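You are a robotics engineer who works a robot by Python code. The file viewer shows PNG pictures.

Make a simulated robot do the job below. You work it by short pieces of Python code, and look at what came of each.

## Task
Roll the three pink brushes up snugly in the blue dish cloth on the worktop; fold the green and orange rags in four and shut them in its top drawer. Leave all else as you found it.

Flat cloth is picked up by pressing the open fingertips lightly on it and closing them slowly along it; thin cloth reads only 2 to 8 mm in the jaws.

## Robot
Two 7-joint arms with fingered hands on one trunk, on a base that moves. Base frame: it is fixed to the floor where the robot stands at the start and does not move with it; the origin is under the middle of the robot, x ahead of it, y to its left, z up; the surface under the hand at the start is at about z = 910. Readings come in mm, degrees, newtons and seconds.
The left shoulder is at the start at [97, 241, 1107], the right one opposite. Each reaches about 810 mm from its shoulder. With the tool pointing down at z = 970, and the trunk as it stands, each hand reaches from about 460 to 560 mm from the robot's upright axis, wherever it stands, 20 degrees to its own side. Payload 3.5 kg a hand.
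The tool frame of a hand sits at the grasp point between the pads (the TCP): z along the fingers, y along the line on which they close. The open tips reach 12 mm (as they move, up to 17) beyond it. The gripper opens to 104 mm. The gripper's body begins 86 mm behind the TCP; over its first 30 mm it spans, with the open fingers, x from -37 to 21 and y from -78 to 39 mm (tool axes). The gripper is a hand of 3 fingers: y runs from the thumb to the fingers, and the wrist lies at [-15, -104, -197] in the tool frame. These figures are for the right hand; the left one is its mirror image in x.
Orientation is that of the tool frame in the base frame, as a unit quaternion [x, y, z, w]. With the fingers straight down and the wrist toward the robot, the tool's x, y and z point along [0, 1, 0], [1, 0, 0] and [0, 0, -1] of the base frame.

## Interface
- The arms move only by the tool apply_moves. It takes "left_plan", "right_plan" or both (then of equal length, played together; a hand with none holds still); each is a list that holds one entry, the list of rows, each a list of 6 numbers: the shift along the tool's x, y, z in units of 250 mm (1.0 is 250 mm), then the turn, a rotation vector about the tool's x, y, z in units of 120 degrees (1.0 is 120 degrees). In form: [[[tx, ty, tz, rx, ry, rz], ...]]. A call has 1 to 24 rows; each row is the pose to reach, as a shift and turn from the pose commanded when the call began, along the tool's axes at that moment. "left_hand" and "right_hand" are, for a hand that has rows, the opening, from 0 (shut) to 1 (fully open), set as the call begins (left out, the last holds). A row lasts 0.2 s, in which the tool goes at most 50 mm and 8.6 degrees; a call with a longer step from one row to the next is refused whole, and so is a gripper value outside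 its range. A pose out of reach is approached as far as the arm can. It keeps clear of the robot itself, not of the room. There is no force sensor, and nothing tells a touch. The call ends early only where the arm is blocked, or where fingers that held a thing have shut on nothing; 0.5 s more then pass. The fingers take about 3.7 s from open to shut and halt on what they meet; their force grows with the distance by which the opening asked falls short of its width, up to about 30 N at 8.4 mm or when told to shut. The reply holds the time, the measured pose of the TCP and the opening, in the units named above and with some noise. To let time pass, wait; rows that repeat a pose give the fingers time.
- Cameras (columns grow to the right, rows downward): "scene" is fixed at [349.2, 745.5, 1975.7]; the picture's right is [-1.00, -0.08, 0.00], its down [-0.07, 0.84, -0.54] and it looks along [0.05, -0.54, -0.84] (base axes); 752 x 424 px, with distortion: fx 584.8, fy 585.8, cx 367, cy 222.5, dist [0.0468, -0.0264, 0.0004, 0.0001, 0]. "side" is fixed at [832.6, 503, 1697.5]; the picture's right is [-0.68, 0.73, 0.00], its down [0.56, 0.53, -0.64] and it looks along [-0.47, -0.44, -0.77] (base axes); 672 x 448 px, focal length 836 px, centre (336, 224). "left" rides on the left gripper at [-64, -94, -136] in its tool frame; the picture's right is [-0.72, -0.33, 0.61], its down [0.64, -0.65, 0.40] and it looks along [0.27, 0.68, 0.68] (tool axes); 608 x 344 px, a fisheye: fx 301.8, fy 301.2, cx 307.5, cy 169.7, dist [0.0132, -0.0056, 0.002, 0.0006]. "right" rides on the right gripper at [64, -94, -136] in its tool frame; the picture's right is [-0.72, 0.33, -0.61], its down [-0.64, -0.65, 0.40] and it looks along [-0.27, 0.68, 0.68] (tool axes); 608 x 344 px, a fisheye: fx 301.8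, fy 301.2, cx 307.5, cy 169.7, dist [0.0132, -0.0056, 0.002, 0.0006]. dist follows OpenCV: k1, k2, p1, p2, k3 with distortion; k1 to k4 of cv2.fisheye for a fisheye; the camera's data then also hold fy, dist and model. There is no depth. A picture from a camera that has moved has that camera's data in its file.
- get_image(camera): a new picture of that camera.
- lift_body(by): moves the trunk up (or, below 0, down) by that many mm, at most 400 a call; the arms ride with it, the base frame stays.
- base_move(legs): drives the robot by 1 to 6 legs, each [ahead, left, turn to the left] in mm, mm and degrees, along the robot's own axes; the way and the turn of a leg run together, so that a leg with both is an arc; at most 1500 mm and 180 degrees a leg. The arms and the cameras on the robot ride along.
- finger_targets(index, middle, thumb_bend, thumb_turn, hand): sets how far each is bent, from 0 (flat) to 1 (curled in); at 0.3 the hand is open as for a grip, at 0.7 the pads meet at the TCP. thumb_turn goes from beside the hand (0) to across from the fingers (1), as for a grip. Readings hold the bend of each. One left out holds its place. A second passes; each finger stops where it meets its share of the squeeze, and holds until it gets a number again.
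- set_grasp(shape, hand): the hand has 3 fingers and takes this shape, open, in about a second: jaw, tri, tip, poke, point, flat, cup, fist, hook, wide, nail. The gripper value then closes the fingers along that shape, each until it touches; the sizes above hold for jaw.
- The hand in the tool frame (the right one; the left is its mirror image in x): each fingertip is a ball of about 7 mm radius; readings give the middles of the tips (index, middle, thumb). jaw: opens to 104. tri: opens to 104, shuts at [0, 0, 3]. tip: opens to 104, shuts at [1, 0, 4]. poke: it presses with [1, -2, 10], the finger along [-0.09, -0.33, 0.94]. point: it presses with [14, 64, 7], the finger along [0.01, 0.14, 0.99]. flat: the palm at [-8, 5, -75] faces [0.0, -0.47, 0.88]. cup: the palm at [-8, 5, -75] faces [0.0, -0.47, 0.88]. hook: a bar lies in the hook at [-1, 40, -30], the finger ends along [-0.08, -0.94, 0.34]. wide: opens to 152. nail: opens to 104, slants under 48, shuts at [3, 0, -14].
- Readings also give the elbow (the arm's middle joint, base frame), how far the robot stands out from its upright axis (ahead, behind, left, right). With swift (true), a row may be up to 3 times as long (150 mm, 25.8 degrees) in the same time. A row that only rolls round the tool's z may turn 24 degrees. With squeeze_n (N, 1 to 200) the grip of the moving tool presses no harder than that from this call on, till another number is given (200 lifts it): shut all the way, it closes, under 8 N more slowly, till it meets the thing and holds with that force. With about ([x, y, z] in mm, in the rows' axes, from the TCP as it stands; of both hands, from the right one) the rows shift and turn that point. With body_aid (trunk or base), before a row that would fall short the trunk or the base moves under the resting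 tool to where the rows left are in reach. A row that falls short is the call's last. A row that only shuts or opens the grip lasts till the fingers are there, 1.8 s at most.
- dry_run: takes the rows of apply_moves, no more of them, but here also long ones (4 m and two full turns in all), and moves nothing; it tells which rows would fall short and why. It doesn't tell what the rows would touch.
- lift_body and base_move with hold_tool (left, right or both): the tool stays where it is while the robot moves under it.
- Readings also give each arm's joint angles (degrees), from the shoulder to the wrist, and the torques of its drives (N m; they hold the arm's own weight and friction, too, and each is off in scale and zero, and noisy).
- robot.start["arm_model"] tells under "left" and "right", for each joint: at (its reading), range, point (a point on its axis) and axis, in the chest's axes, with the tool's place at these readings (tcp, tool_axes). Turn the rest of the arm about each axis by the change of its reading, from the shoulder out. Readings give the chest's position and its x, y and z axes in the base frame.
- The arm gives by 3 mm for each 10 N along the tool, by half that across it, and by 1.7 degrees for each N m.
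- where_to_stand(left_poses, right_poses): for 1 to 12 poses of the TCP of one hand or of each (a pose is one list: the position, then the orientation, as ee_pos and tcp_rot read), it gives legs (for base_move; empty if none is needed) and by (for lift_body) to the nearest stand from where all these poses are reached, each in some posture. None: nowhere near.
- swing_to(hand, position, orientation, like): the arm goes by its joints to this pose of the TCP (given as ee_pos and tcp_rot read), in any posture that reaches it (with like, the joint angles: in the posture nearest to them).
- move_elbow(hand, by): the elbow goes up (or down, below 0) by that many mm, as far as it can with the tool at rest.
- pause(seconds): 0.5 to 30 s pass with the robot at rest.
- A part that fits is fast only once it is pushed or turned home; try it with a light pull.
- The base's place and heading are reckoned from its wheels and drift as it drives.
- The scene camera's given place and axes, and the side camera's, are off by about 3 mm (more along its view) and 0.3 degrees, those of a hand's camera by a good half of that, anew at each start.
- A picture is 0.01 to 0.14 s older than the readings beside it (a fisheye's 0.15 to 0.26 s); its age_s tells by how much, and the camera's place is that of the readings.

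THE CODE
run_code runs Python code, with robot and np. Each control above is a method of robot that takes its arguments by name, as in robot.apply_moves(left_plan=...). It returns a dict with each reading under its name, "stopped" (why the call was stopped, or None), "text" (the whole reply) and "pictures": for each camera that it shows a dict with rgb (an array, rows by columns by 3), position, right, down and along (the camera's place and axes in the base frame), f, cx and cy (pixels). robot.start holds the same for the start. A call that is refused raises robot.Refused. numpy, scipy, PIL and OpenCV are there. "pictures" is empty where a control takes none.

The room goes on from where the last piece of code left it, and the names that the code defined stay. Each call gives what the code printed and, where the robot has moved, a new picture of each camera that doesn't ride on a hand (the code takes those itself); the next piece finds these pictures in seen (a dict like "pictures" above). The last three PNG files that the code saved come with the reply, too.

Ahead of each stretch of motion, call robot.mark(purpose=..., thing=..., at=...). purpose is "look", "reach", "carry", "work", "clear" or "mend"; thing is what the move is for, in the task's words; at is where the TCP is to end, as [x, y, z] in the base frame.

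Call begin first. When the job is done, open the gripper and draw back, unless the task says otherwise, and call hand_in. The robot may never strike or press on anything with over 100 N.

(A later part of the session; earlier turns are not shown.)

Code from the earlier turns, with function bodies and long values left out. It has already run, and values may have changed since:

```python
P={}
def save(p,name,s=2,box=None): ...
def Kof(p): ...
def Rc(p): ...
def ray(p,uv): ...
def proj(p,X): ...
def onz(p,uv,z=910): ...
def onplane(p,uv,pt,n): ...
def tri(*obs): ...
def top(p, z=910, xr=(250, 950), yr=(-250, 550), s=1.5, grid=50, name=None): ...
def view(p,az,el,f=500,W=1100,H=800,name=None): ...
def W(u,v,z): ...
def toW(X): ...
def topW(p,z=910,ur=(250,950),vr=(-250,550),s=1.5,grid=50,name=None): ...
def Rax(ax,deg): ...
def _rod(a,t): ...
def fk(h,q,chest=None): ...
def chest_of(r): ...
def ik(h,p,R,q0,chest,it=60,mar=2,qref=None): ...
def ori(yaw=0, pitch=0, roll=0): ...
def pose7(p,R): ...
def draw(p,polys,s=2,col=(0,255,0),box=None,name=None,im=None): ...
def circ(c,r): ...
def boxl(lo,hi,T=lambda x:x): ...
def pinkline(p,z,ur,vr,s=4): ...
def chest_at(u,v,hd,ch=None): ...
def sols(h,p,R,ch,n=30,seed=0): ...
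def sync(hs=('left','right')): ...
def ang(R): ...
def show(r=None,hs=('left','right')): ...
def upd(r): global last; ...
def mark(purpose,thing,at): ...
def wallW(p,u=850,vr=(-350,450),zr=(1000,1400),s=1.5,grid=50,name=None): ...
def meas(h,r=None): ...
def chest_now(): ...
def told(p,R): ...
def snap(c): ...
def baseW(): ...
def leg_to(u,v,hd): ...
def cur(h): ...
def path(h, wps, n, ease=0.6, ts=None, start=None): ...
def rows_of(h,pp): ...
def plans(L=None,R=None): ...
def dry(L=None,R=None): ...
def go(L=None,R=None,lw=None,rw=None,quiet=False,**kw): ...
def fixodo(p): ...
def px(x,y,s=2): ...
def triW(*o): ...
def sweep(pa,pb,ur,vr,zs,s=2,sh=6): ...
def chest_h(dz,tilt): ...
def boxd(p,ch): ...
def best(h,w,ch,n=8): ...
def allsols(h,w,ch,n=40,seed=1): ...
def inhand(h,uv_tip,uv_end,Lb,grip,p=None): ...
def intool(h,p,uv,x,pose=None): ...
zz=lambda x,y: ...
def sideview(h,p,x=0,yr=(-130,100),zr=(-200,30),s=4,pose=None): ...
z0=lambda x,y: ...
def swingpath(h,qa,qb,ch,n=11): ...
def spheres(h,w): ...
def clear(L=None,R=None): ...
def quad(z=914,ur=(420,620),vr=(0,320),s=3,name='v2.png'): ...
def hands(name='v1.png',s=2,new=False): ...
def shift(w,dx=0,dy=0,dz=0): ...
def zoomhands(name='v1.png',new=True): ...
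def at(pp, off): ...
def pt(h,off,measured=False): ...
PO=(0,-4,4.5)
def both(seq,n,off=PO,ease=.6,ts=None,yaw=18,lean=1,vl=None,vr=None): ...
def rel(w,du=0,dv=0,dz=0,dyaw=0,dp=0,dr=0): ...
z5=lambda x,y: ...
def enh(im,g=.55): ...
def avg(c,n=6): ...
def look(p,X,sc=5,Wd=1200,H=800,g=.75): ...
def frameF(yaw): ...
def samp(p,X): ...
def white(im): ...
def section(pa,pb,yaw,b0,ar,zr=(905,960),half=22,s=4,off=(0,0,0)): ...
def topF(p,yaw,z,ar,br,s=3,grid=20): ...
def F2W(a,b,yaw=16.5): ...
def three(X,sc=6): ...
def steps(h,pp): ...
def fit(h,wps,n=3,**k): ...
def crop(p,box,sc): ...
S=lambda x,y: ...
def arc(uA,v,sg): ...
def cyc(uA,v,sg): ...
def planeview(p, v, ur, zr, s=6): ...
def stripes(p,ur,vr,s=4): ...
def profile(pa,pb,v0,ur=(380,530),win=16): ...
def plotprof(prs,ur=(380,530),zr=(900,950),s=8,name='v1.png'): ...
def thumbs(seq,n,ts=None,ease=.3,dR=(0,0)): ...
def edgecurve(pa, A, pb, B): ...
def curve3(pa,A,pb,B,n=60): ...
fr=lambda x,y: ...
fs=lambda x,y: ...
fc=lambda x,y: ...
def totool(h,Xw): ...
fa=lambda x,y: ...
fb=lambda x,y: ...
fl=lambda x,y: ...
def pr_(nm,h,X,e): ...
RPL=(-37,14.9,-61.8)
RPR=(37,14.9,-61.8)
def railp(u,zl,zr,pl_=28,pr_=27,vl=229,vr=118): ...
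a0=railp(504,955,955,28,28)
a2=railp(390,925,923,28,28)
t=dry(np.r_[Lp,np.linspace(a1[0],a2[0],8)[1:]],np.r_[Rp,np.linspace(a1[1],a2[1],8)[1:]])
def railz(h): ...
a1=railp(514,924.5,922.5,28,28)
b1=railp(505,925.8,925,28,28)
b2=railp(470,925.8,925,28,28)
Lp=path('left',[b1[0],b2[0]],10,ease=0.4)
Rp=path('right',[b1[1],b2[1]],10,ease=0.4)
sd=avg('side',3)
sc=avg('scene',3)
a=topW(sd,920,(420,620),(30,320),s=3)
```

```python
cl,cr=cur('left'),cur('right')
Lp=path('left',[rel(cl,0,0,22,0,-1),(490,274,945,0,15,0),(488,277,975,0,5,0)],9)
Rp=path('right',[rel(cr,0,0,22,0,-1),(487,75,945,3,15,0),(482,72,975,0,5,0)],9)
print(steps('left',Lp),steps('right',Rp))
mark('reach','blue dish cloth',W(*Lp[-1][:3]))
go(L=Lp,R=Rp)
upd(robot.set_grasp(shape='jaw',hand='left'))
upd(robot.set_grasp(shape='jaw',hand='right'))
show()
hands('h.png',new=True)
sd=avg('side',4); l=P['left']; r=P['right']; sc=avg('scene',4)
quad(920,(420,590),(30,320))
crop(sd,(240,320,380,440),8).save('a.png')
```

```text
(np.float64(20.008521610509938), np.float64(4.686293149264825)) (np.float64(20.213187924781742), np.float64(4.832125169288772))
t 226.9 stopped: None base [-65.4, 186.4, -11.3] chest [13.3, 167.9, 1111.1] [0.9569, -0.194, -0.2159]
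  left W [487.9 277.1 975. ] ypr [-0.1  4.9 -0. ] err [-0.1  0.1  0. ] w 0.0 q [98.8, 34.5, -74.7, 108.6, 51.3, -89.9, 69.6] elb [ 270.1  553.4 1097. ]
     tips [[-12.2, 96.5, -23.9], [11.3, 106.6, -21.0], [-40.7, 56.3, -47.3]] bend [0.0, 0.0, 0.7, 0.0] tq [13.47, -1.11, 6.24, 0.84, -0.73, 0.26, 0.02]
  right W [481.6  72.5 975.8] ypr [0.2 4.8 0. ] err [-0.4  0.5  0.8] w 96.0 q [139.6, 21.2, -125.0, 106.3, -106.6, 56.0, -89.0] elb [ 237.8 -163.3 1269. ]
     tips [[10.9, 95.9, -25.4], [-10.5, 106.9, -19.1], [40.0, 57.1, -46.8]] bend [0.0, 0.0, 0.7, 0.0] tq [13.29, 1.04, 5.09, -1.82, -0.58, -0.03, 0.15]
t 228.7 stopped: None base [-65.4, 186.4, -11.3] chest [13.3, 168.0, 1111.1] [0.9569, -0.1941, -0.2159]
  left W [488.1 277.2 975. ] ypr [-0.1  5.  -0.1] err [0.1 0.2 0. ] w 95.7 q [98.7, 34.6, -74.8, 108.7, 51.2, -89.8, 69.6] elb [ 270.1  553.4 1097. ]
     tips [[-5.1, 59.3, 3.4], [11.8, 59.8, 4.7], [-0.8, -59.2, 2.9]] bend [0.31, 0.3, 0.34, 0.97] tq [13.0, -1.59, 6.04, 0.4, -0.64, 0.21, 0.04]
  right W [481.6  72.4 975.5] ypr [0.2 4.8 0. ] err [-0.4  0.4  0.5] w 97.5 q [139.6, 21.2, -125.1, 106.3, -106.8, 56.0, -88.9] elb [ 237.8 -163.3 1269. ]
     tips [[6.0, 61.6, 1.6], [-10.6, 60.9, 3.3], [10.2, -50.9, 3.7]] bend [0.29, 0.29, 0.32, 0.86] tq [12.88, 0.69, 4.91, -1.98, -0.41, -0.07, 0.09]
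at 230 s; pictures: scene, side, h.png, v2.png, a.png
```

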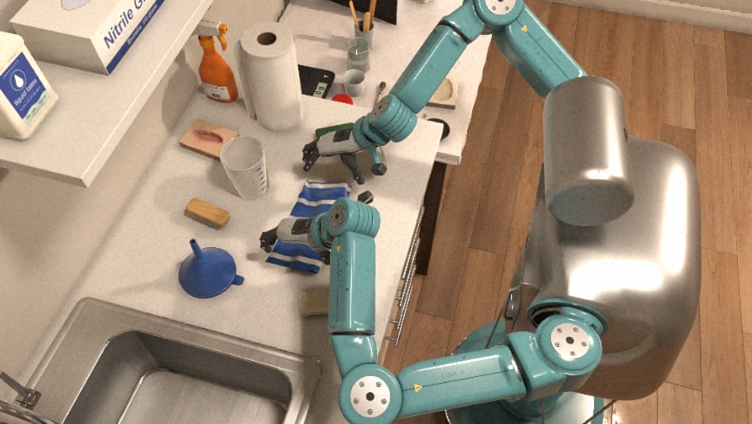

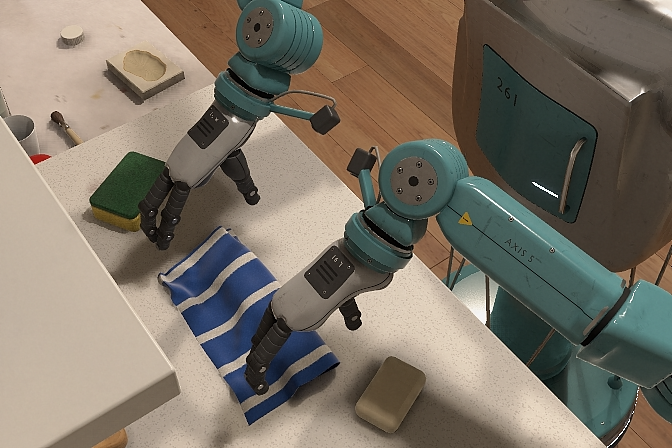

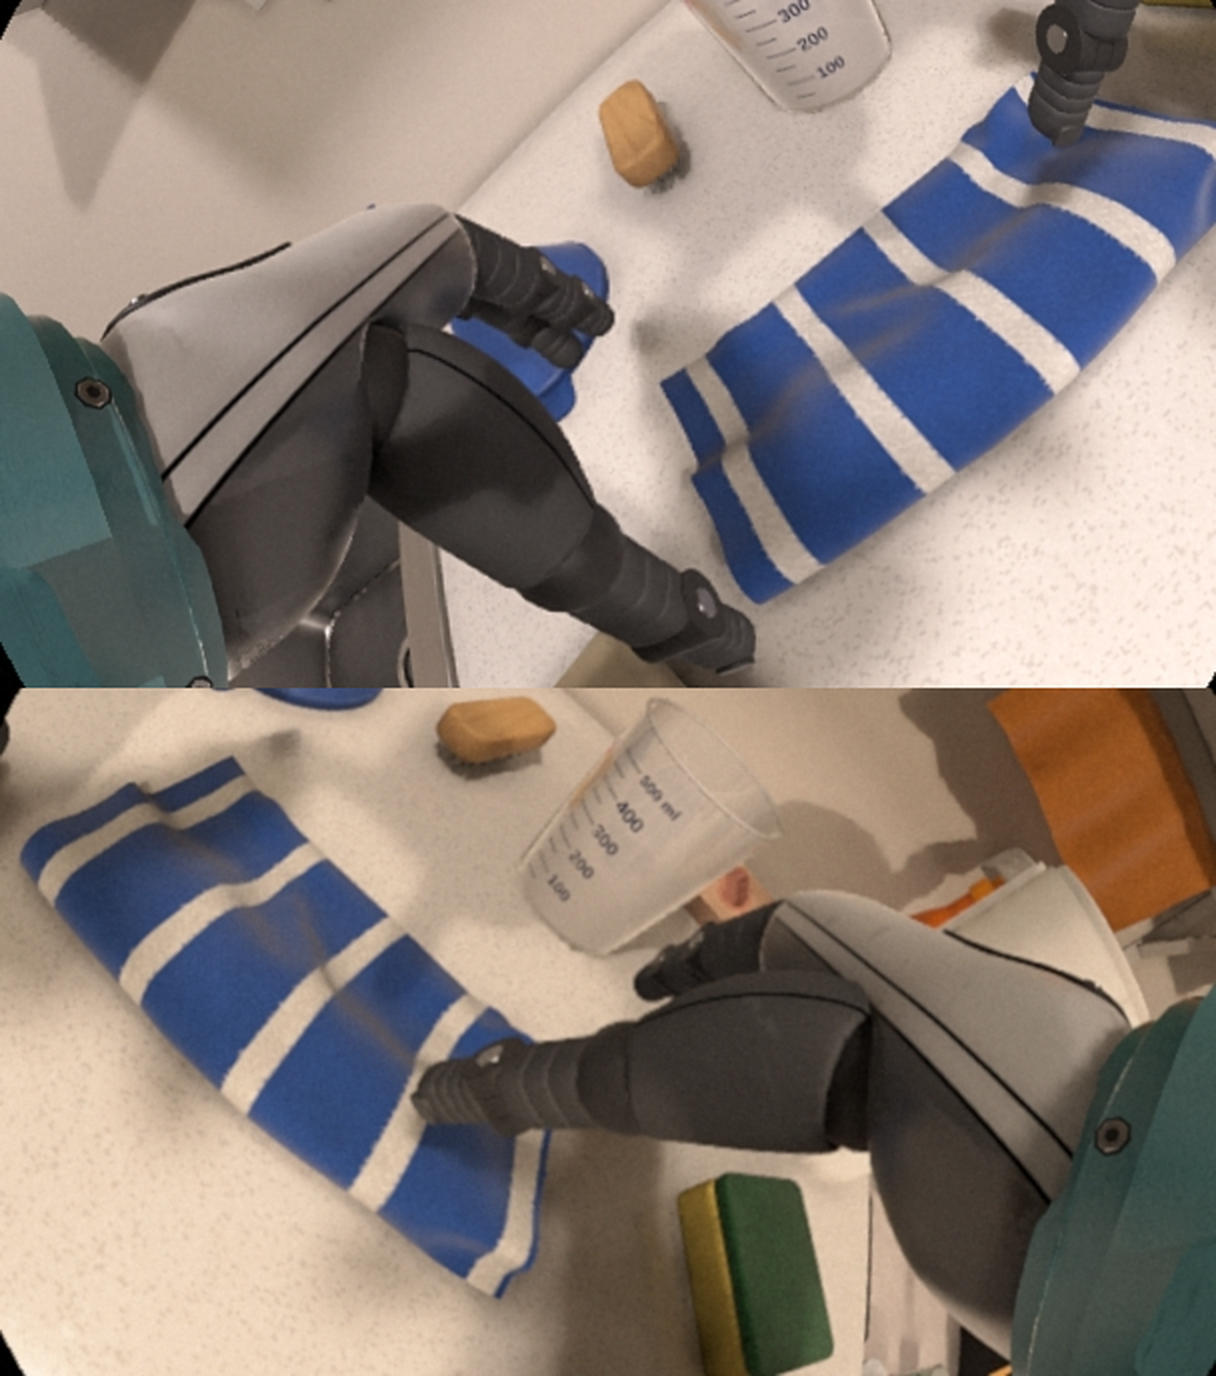

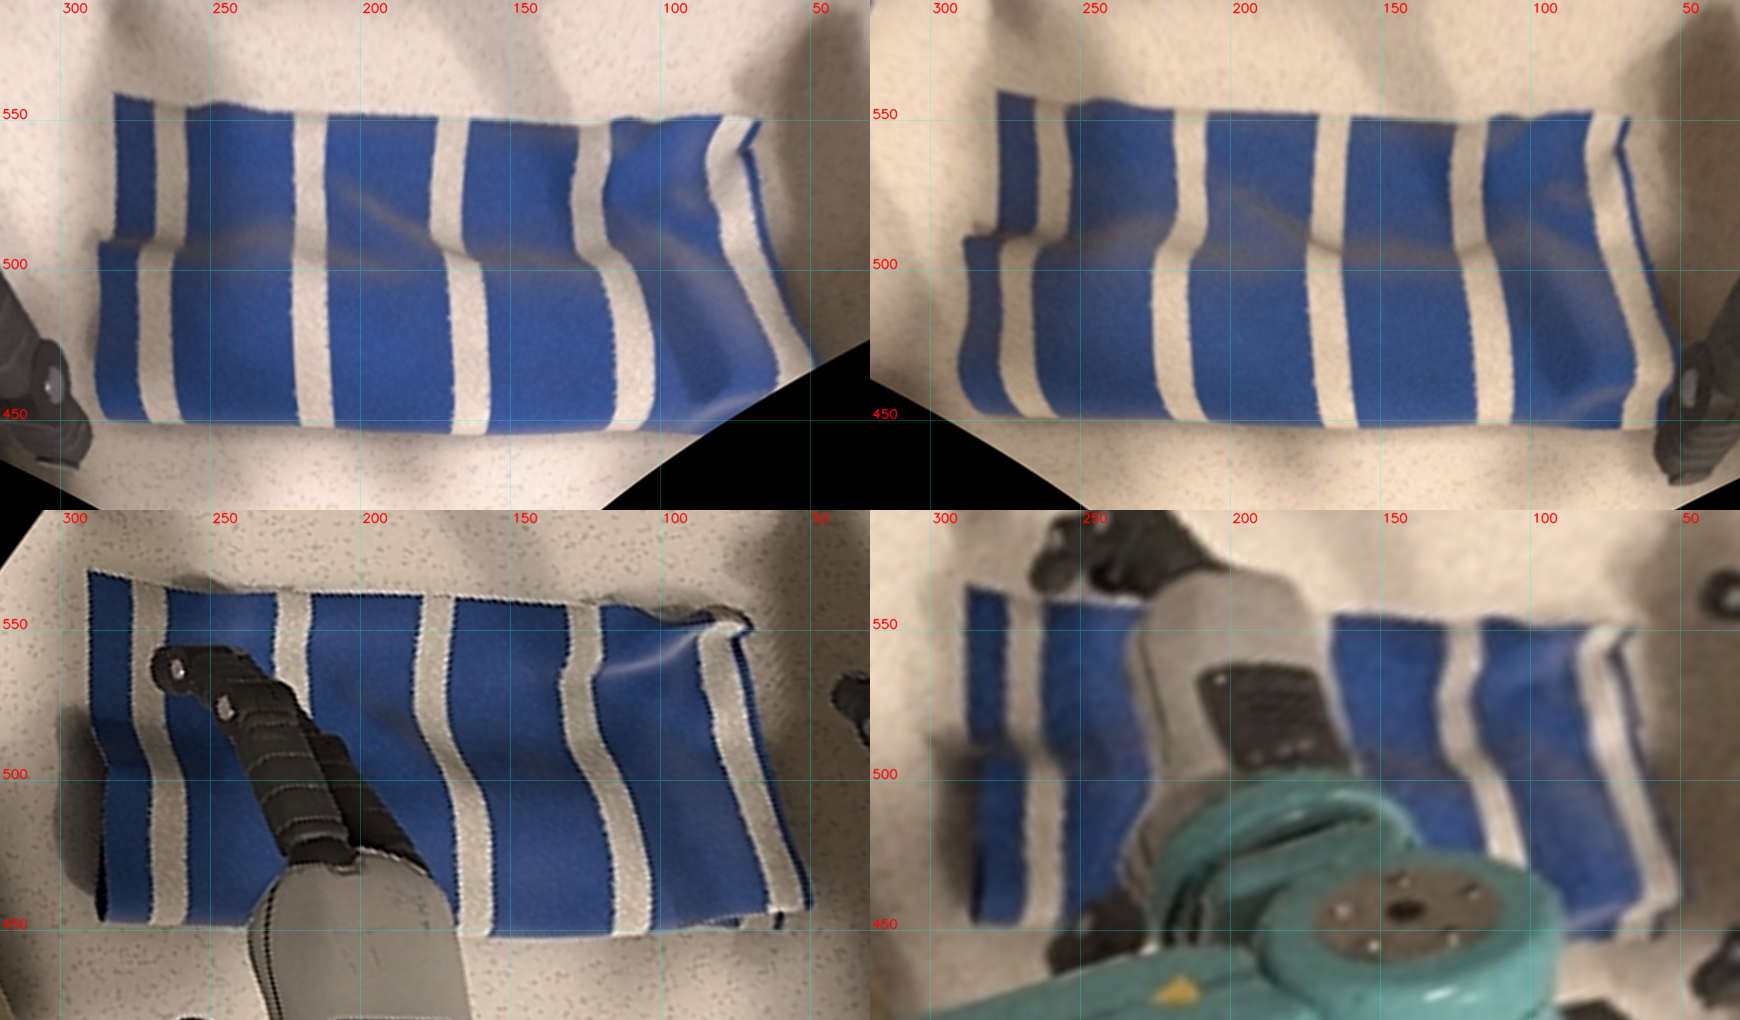

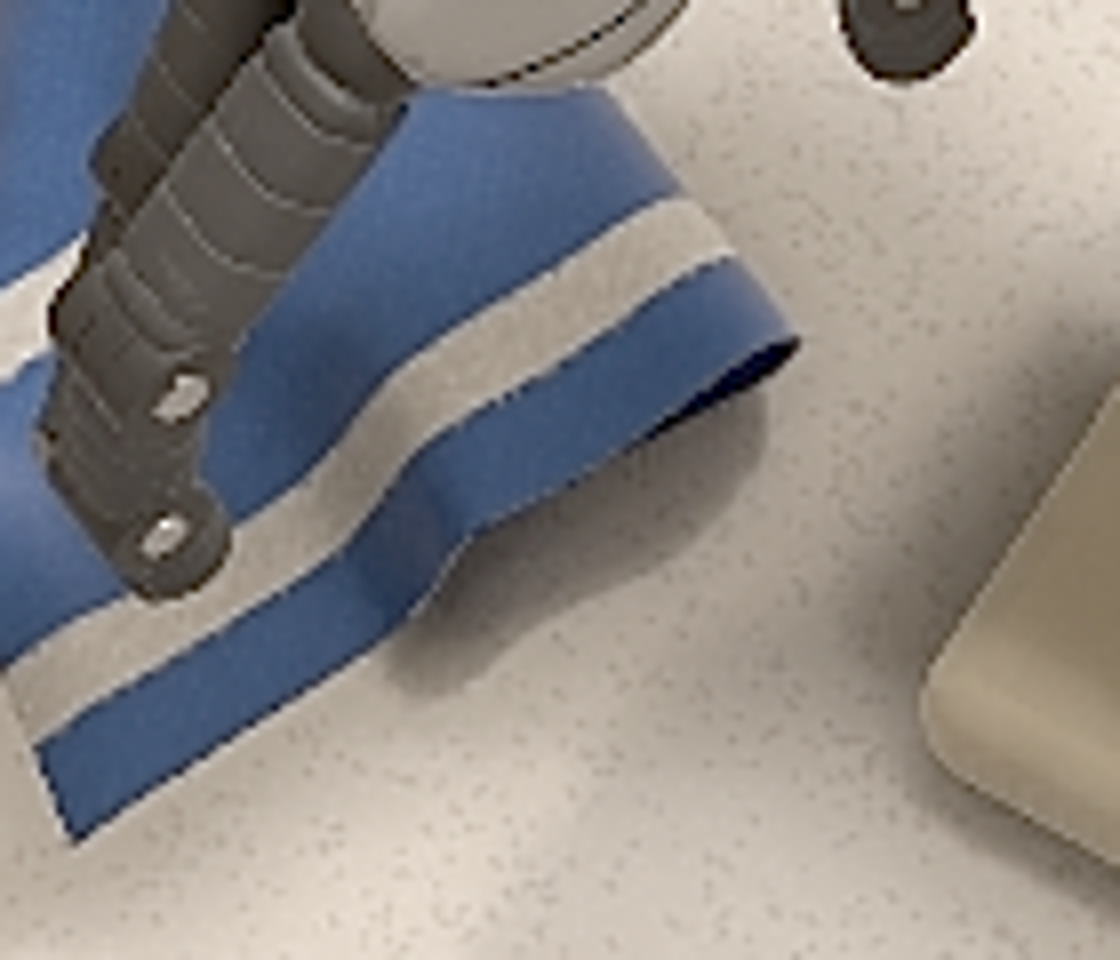

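```python
T29=(0,-22,3.3)
tl=at([(480,277.5,917,0,-0.5,-1)],T29)[0]; tl[2]=920.6
tr=at([(470,73,917,0,-0.5,1)],T29)[0]; tr[2]=920.6
n=13
Lp=path('left',[rel(tl,-4,2,34,0,1.5),rel(tl,0,1,14),tl],n,ts=[0,0.55,0.78,1]) if False else path('left',[rel(tl,-4,2,36,0,1.5),rel(tl,0,1,16),tl],n)
Rp=path('right',[rel(tr,-4,-2,36,0,1.5),rel(tr,0,-1,16),tr],n)
# slow start so the fingers have closed to the opening before touching
print(Lp[:,2])
clear(Lp,Rp)
mark('reach','blue dish cloth',W(*tl[:3]))
Lp=path('left',[rel(tl,-2,1,24,0,0.5)],11); Rp=path('right',[rel(tr,-2,-1,24,0,0.5)],11)
Lp=np.r_[Lp,path('left',[tl],6,start=Lp[-1])]; Rp=np.r_[Rp,path('right',[tr],6,start=Rp[-1])]
go(L=Lp,R=Rp,lw=29,rw=29)
hands('h.png',new=True)
sd=avg('side',4); l=P['left']; r=P['right']
crop(sd,(140,190,400,440),4).save('a.png')
```

```text
[973.1 970.4 966.9 962.6 957.6 952.2 946.3 940.5 935.1 930.3 926.1 922.9
 920.6]
clear {'l-soap': (22, 12, 10), 'hands': (39, 0, (0, 0))}
t 233.6 stopped: None base [-65.4, 186.4, -11.3] chest [12.0, 168.3, 1112.2] [0.9574, -0.1941, -0.2139]
  left W [502.  277.5 923.2] ypr [-0.1 -0.2 -1.2] err [ 0.  -0.1  2.6] w 27.9 q [93.3, 33.2, -75.9, 101.6, 51.0, -84.4, 66.4] elb [ 270.4  546.3 1073. ]
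     tips [[-6.6, 21.7, 4.6], [11.2, 21.0, 4.5], [-0.4, -22.1, 2.8]] bend [0.59, 0.59, 0.6, 1.0] tq [11.44, -1.9, 4.49, 0.64, -0.06, 0.05, -0.03]
  right W [491.6  73.2 923.5] ypr [ 0.1 -0.6  0.8] err [-0.4  0.3  2.9] w 29.1 q [132.5, 19.1, -127.1, 99.8, -104.9, 52.0, -92.4] elb [ 259.3 -153.1 1240. ]
     tips [[6.0, 22.0, 3.1], [-11.0, 21.8, 3.8], [0.6, -22.7, 3.1]] bend [0.59, 0.59, 0.59, 1.0] tq [10.91, -0.11, 3.59, -1.19, -0.02, 0.02, -0.01]
at 234 s; pictures: scene, side, h.png, a.png
```

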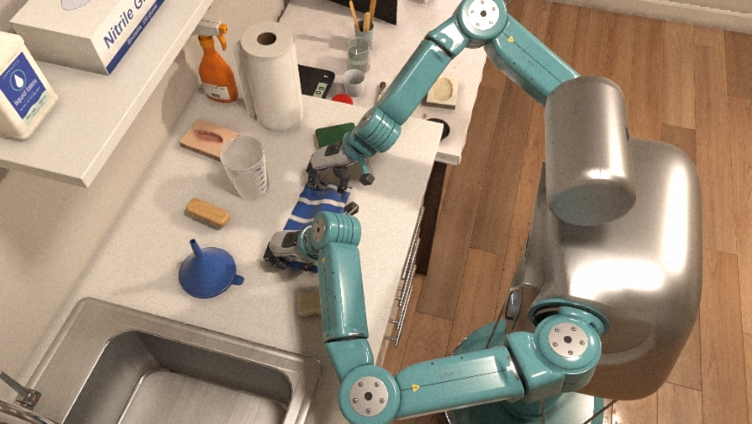

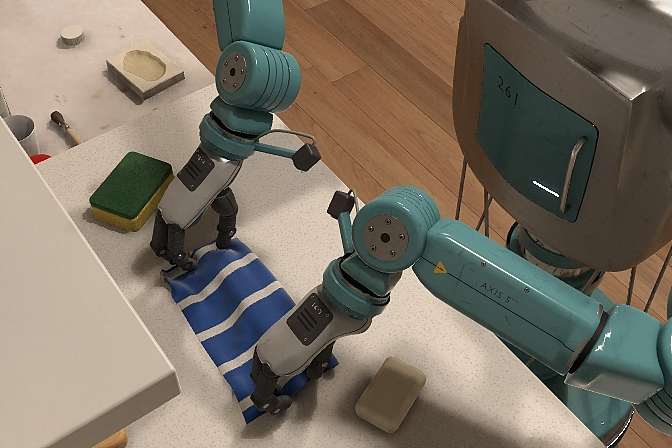

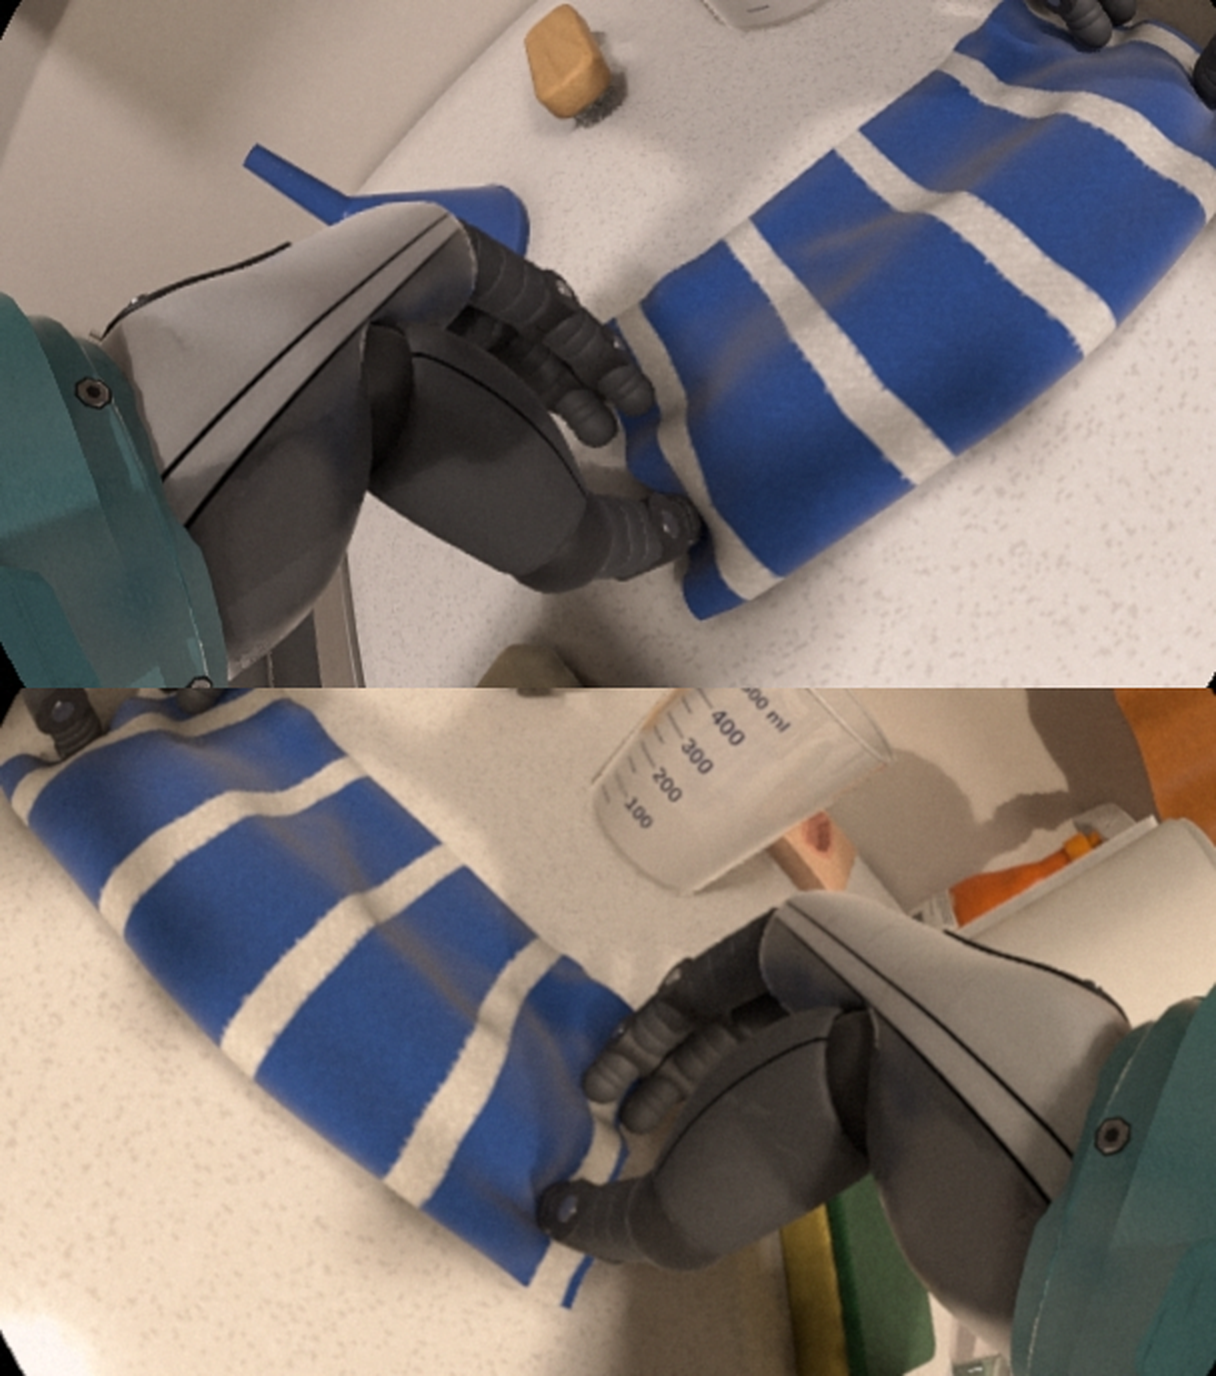

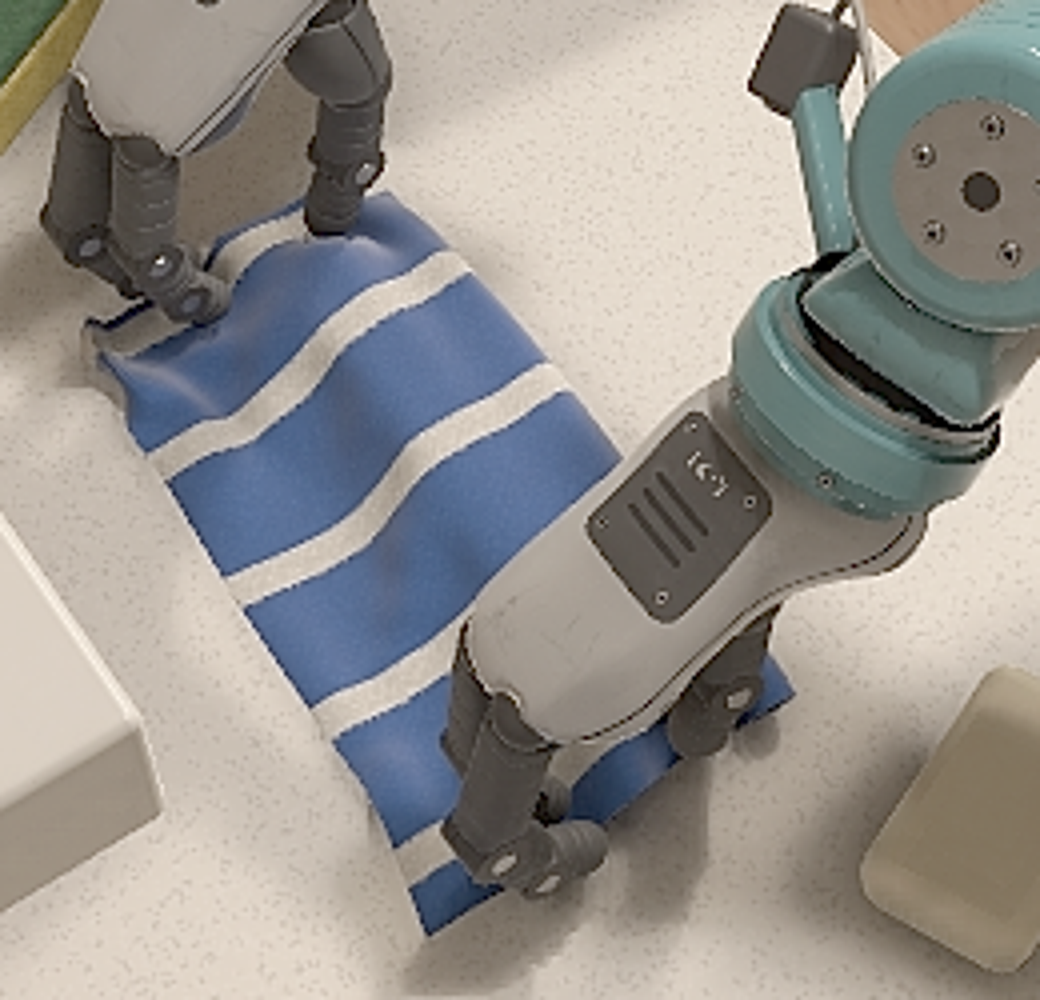

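```python
cl,cr=cur('left'),cur('right')
sh=[1.2,2.4,3.6,4.8,6,7,7,7]
Lp=np.array([shift(cl,0,-s_,0) for s_ in sh]); Rp=np.array([shift(cr,0,-s_,0) for s_ in sh])
go(L=Lp,R=Rp,lw=0,rw=0,squeeze_n=14)
hands('h.png',new=True)
sd=avg('side',4); l=P['left']; r=P['right']
crop(sd,(140,190,400,440),4).save('a.png')
```

```text
t 235.7 stopped: None base [-65.4, 186.4, -11.3] chest [12.1, 168.3, 1112.1] [0.9573, -0.1941, -0.2141]
  left W [495.2 277.1 923.6] ypr [-0.1 -0.4 -1.3] err [ 0.2 -0.5  2.9] w 0.0 q [93.2, 33.6, -75.7, 103.1, 51.2, -85.4, 67.2] elb [ 269.1  548.1 1072. ]
     tips [[-5.6, 4.6, 4.7], [9.9, -0.7, 3.0], [0.4, -8.8, 4.8]] bend [0.67, 0.72, 0.7, 1.0] tq [11.03, -0.91, 4.19, 0.44, -0.04, -0.46, -0.16]
  right W [484.5  74.1 924.9] ypr [ 0.1 -0.3  1. ] err [-0.5  1.2  4.2] w 0.0 q [133.1, 19.6, -127.0, 101.9, -105.9, 52.4, -90.6] elb [ 256.6 -155.7 1242. ]
     tips [[4.1, 5.3, 5.2], [-10.8, 3.9, 4.1], [-0.6, -9.9, 4.2]] bend [0.67, 0.71, 0.7, 1.0] tq [9.94, 1.0, 2.64, -0.61, -0.02, 0.29, -0.09]
at 236 s; pictures: scene, side, h.png, a.png
```

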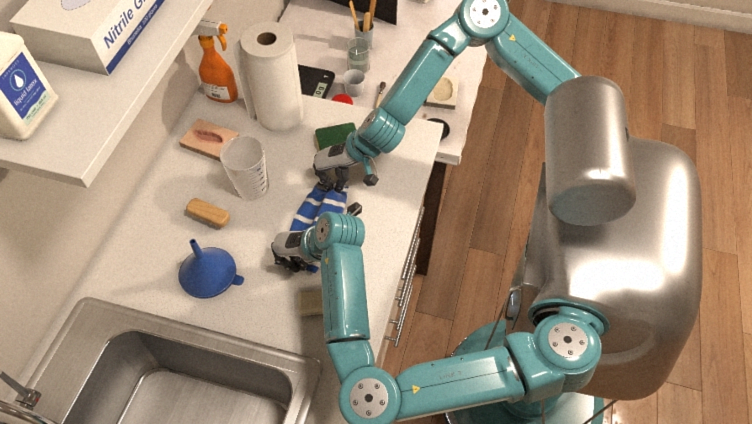

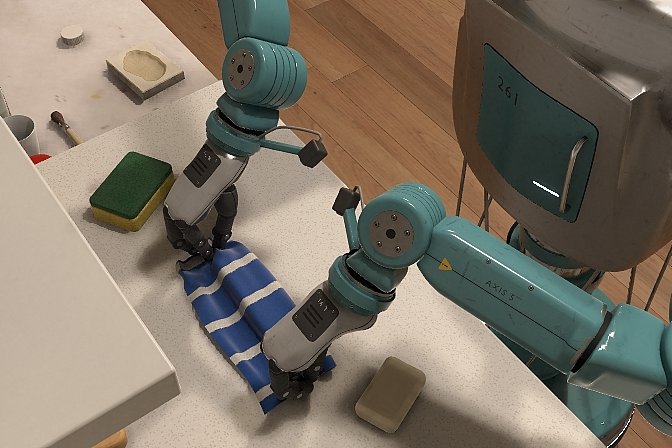

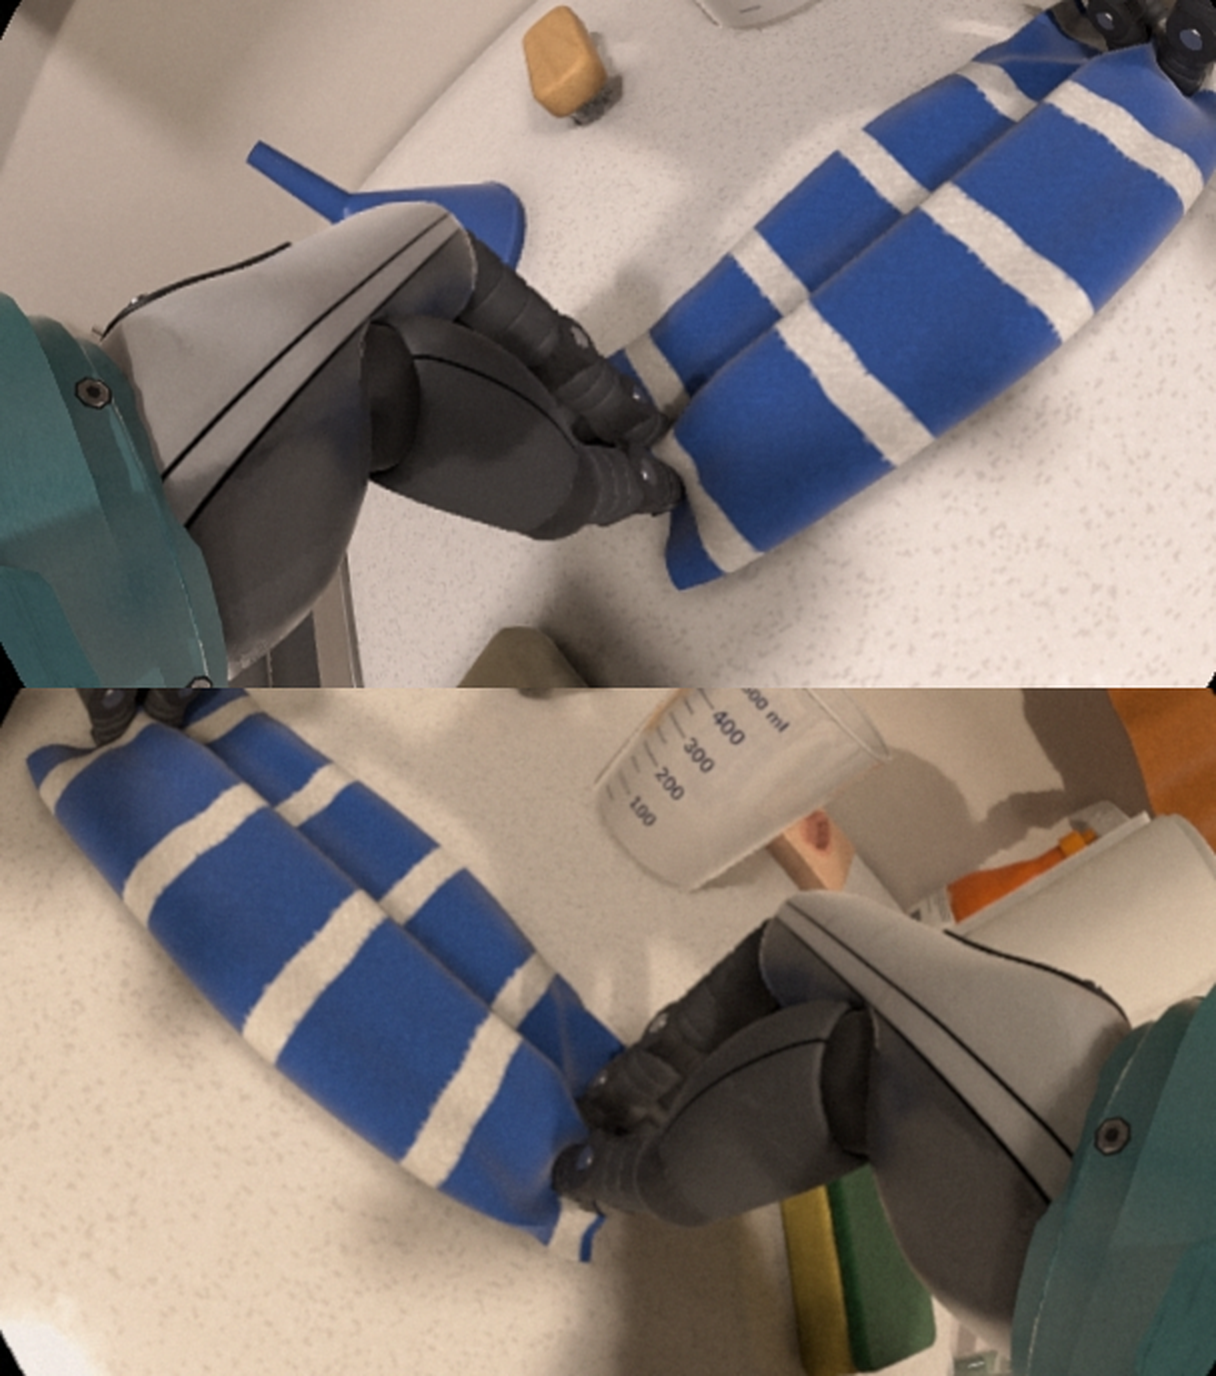

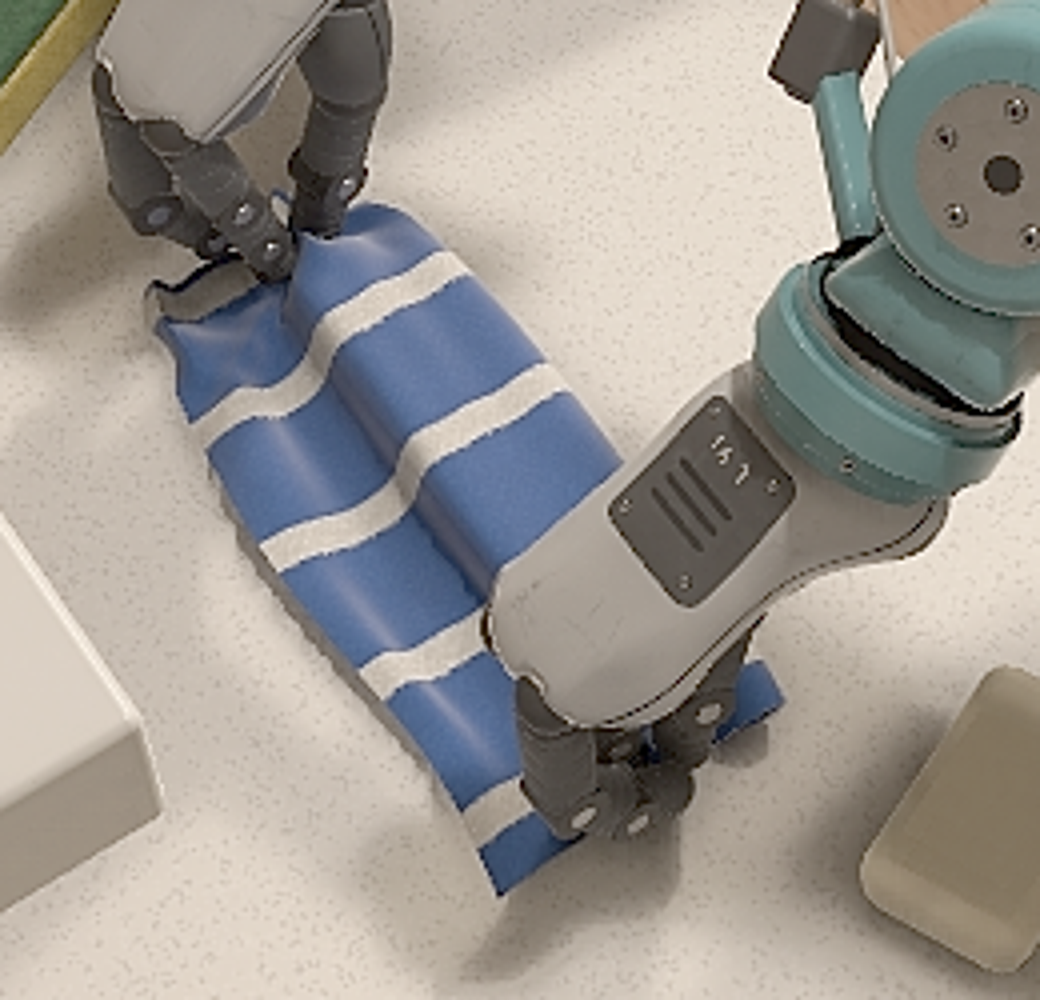

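```python
quad(920,(400,570),(30,320),name='q0.png')
pl=pt('left',PO); pr=pt('right',PO); print(pl,pr)
n=10
Lq=path('left',[(488,278.5,929,0,2,-1),(474,279.5,937,0,7,-1),(450,279.5,938,0,14,-1)],n,start=pl)
Rq=path('right',[(478,72,929,0,2,1),(466,71,937,0,7,1),(444,71,938,0,14,1)],n,start=pr)
Lp,Rp=at(Lq,PO),at(Rq,PO)
clear(Lp,Rp)
mark('work','blue dish cloth',W(*Lp[-1][:3]))
go(L=Lp,R=Rp)
hands('h.png',new=True)
sd=avg('side',4); l=P['left']; r=P['right']
crop(sd,(140,190,400,440),4).save('a.png')
quad(920,(400,570),(30,320))
```

```text
[491.  277.5 916.2   0.   -0.5  -1. ] [481.   73.  916.2   0.   -0.5   1. ]
clear {'l-soap': (9, 7, 10), 'hands': (43, 0, (0, 0))}
t 238.2 stopped: None base [-65.4, 186.4, -11.3] chest [13.0, 168.0, 1112.0] [0.9571, -0.1941, -0.215]
  left W [453.1 279.4 943.2] ypr [ 0.  14.1 -0.8] err [ 0.3 -0.1 -0.1] w 0.0 q [92.2, 39.8, -78.4, 124.9, 35.7, -90.7, 80.5] elb [ 252.4  576.5 1069. ]
     tips [[-5.6, 4.6, 4.7], [10.8, 0.1, 2.7], [0.4, -8.8, 4.8]] bend [0.67, 0.72, 0.7, 1.0] tq [11.18, -0.48, 5.53, 0.65, -0.92, -0.26, -0.02]
  right W [446.8  70.9 944. ] ypr [-0.  14.   0.9] err [-0.  -0.1  0.7] w 0.0 q [138.0, 22.1, -128.4, 122.5, -130.0, 62.8, -64.8] elb [ 240.9 -168.8 1261. ]
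     tips [[4.1, 5.3, 5.2], [-10.8, 3.9, 4.1], [-0.2, -9.2, 4.1]] bend [0.67, 0.71, 0.7, 1.0] tq [11.46, 0.24, 4.15, -1.69, -0.46, 0.74, 0.08]
at 238 s; pictures: scene, side, h.png, a.png, v2.png
```

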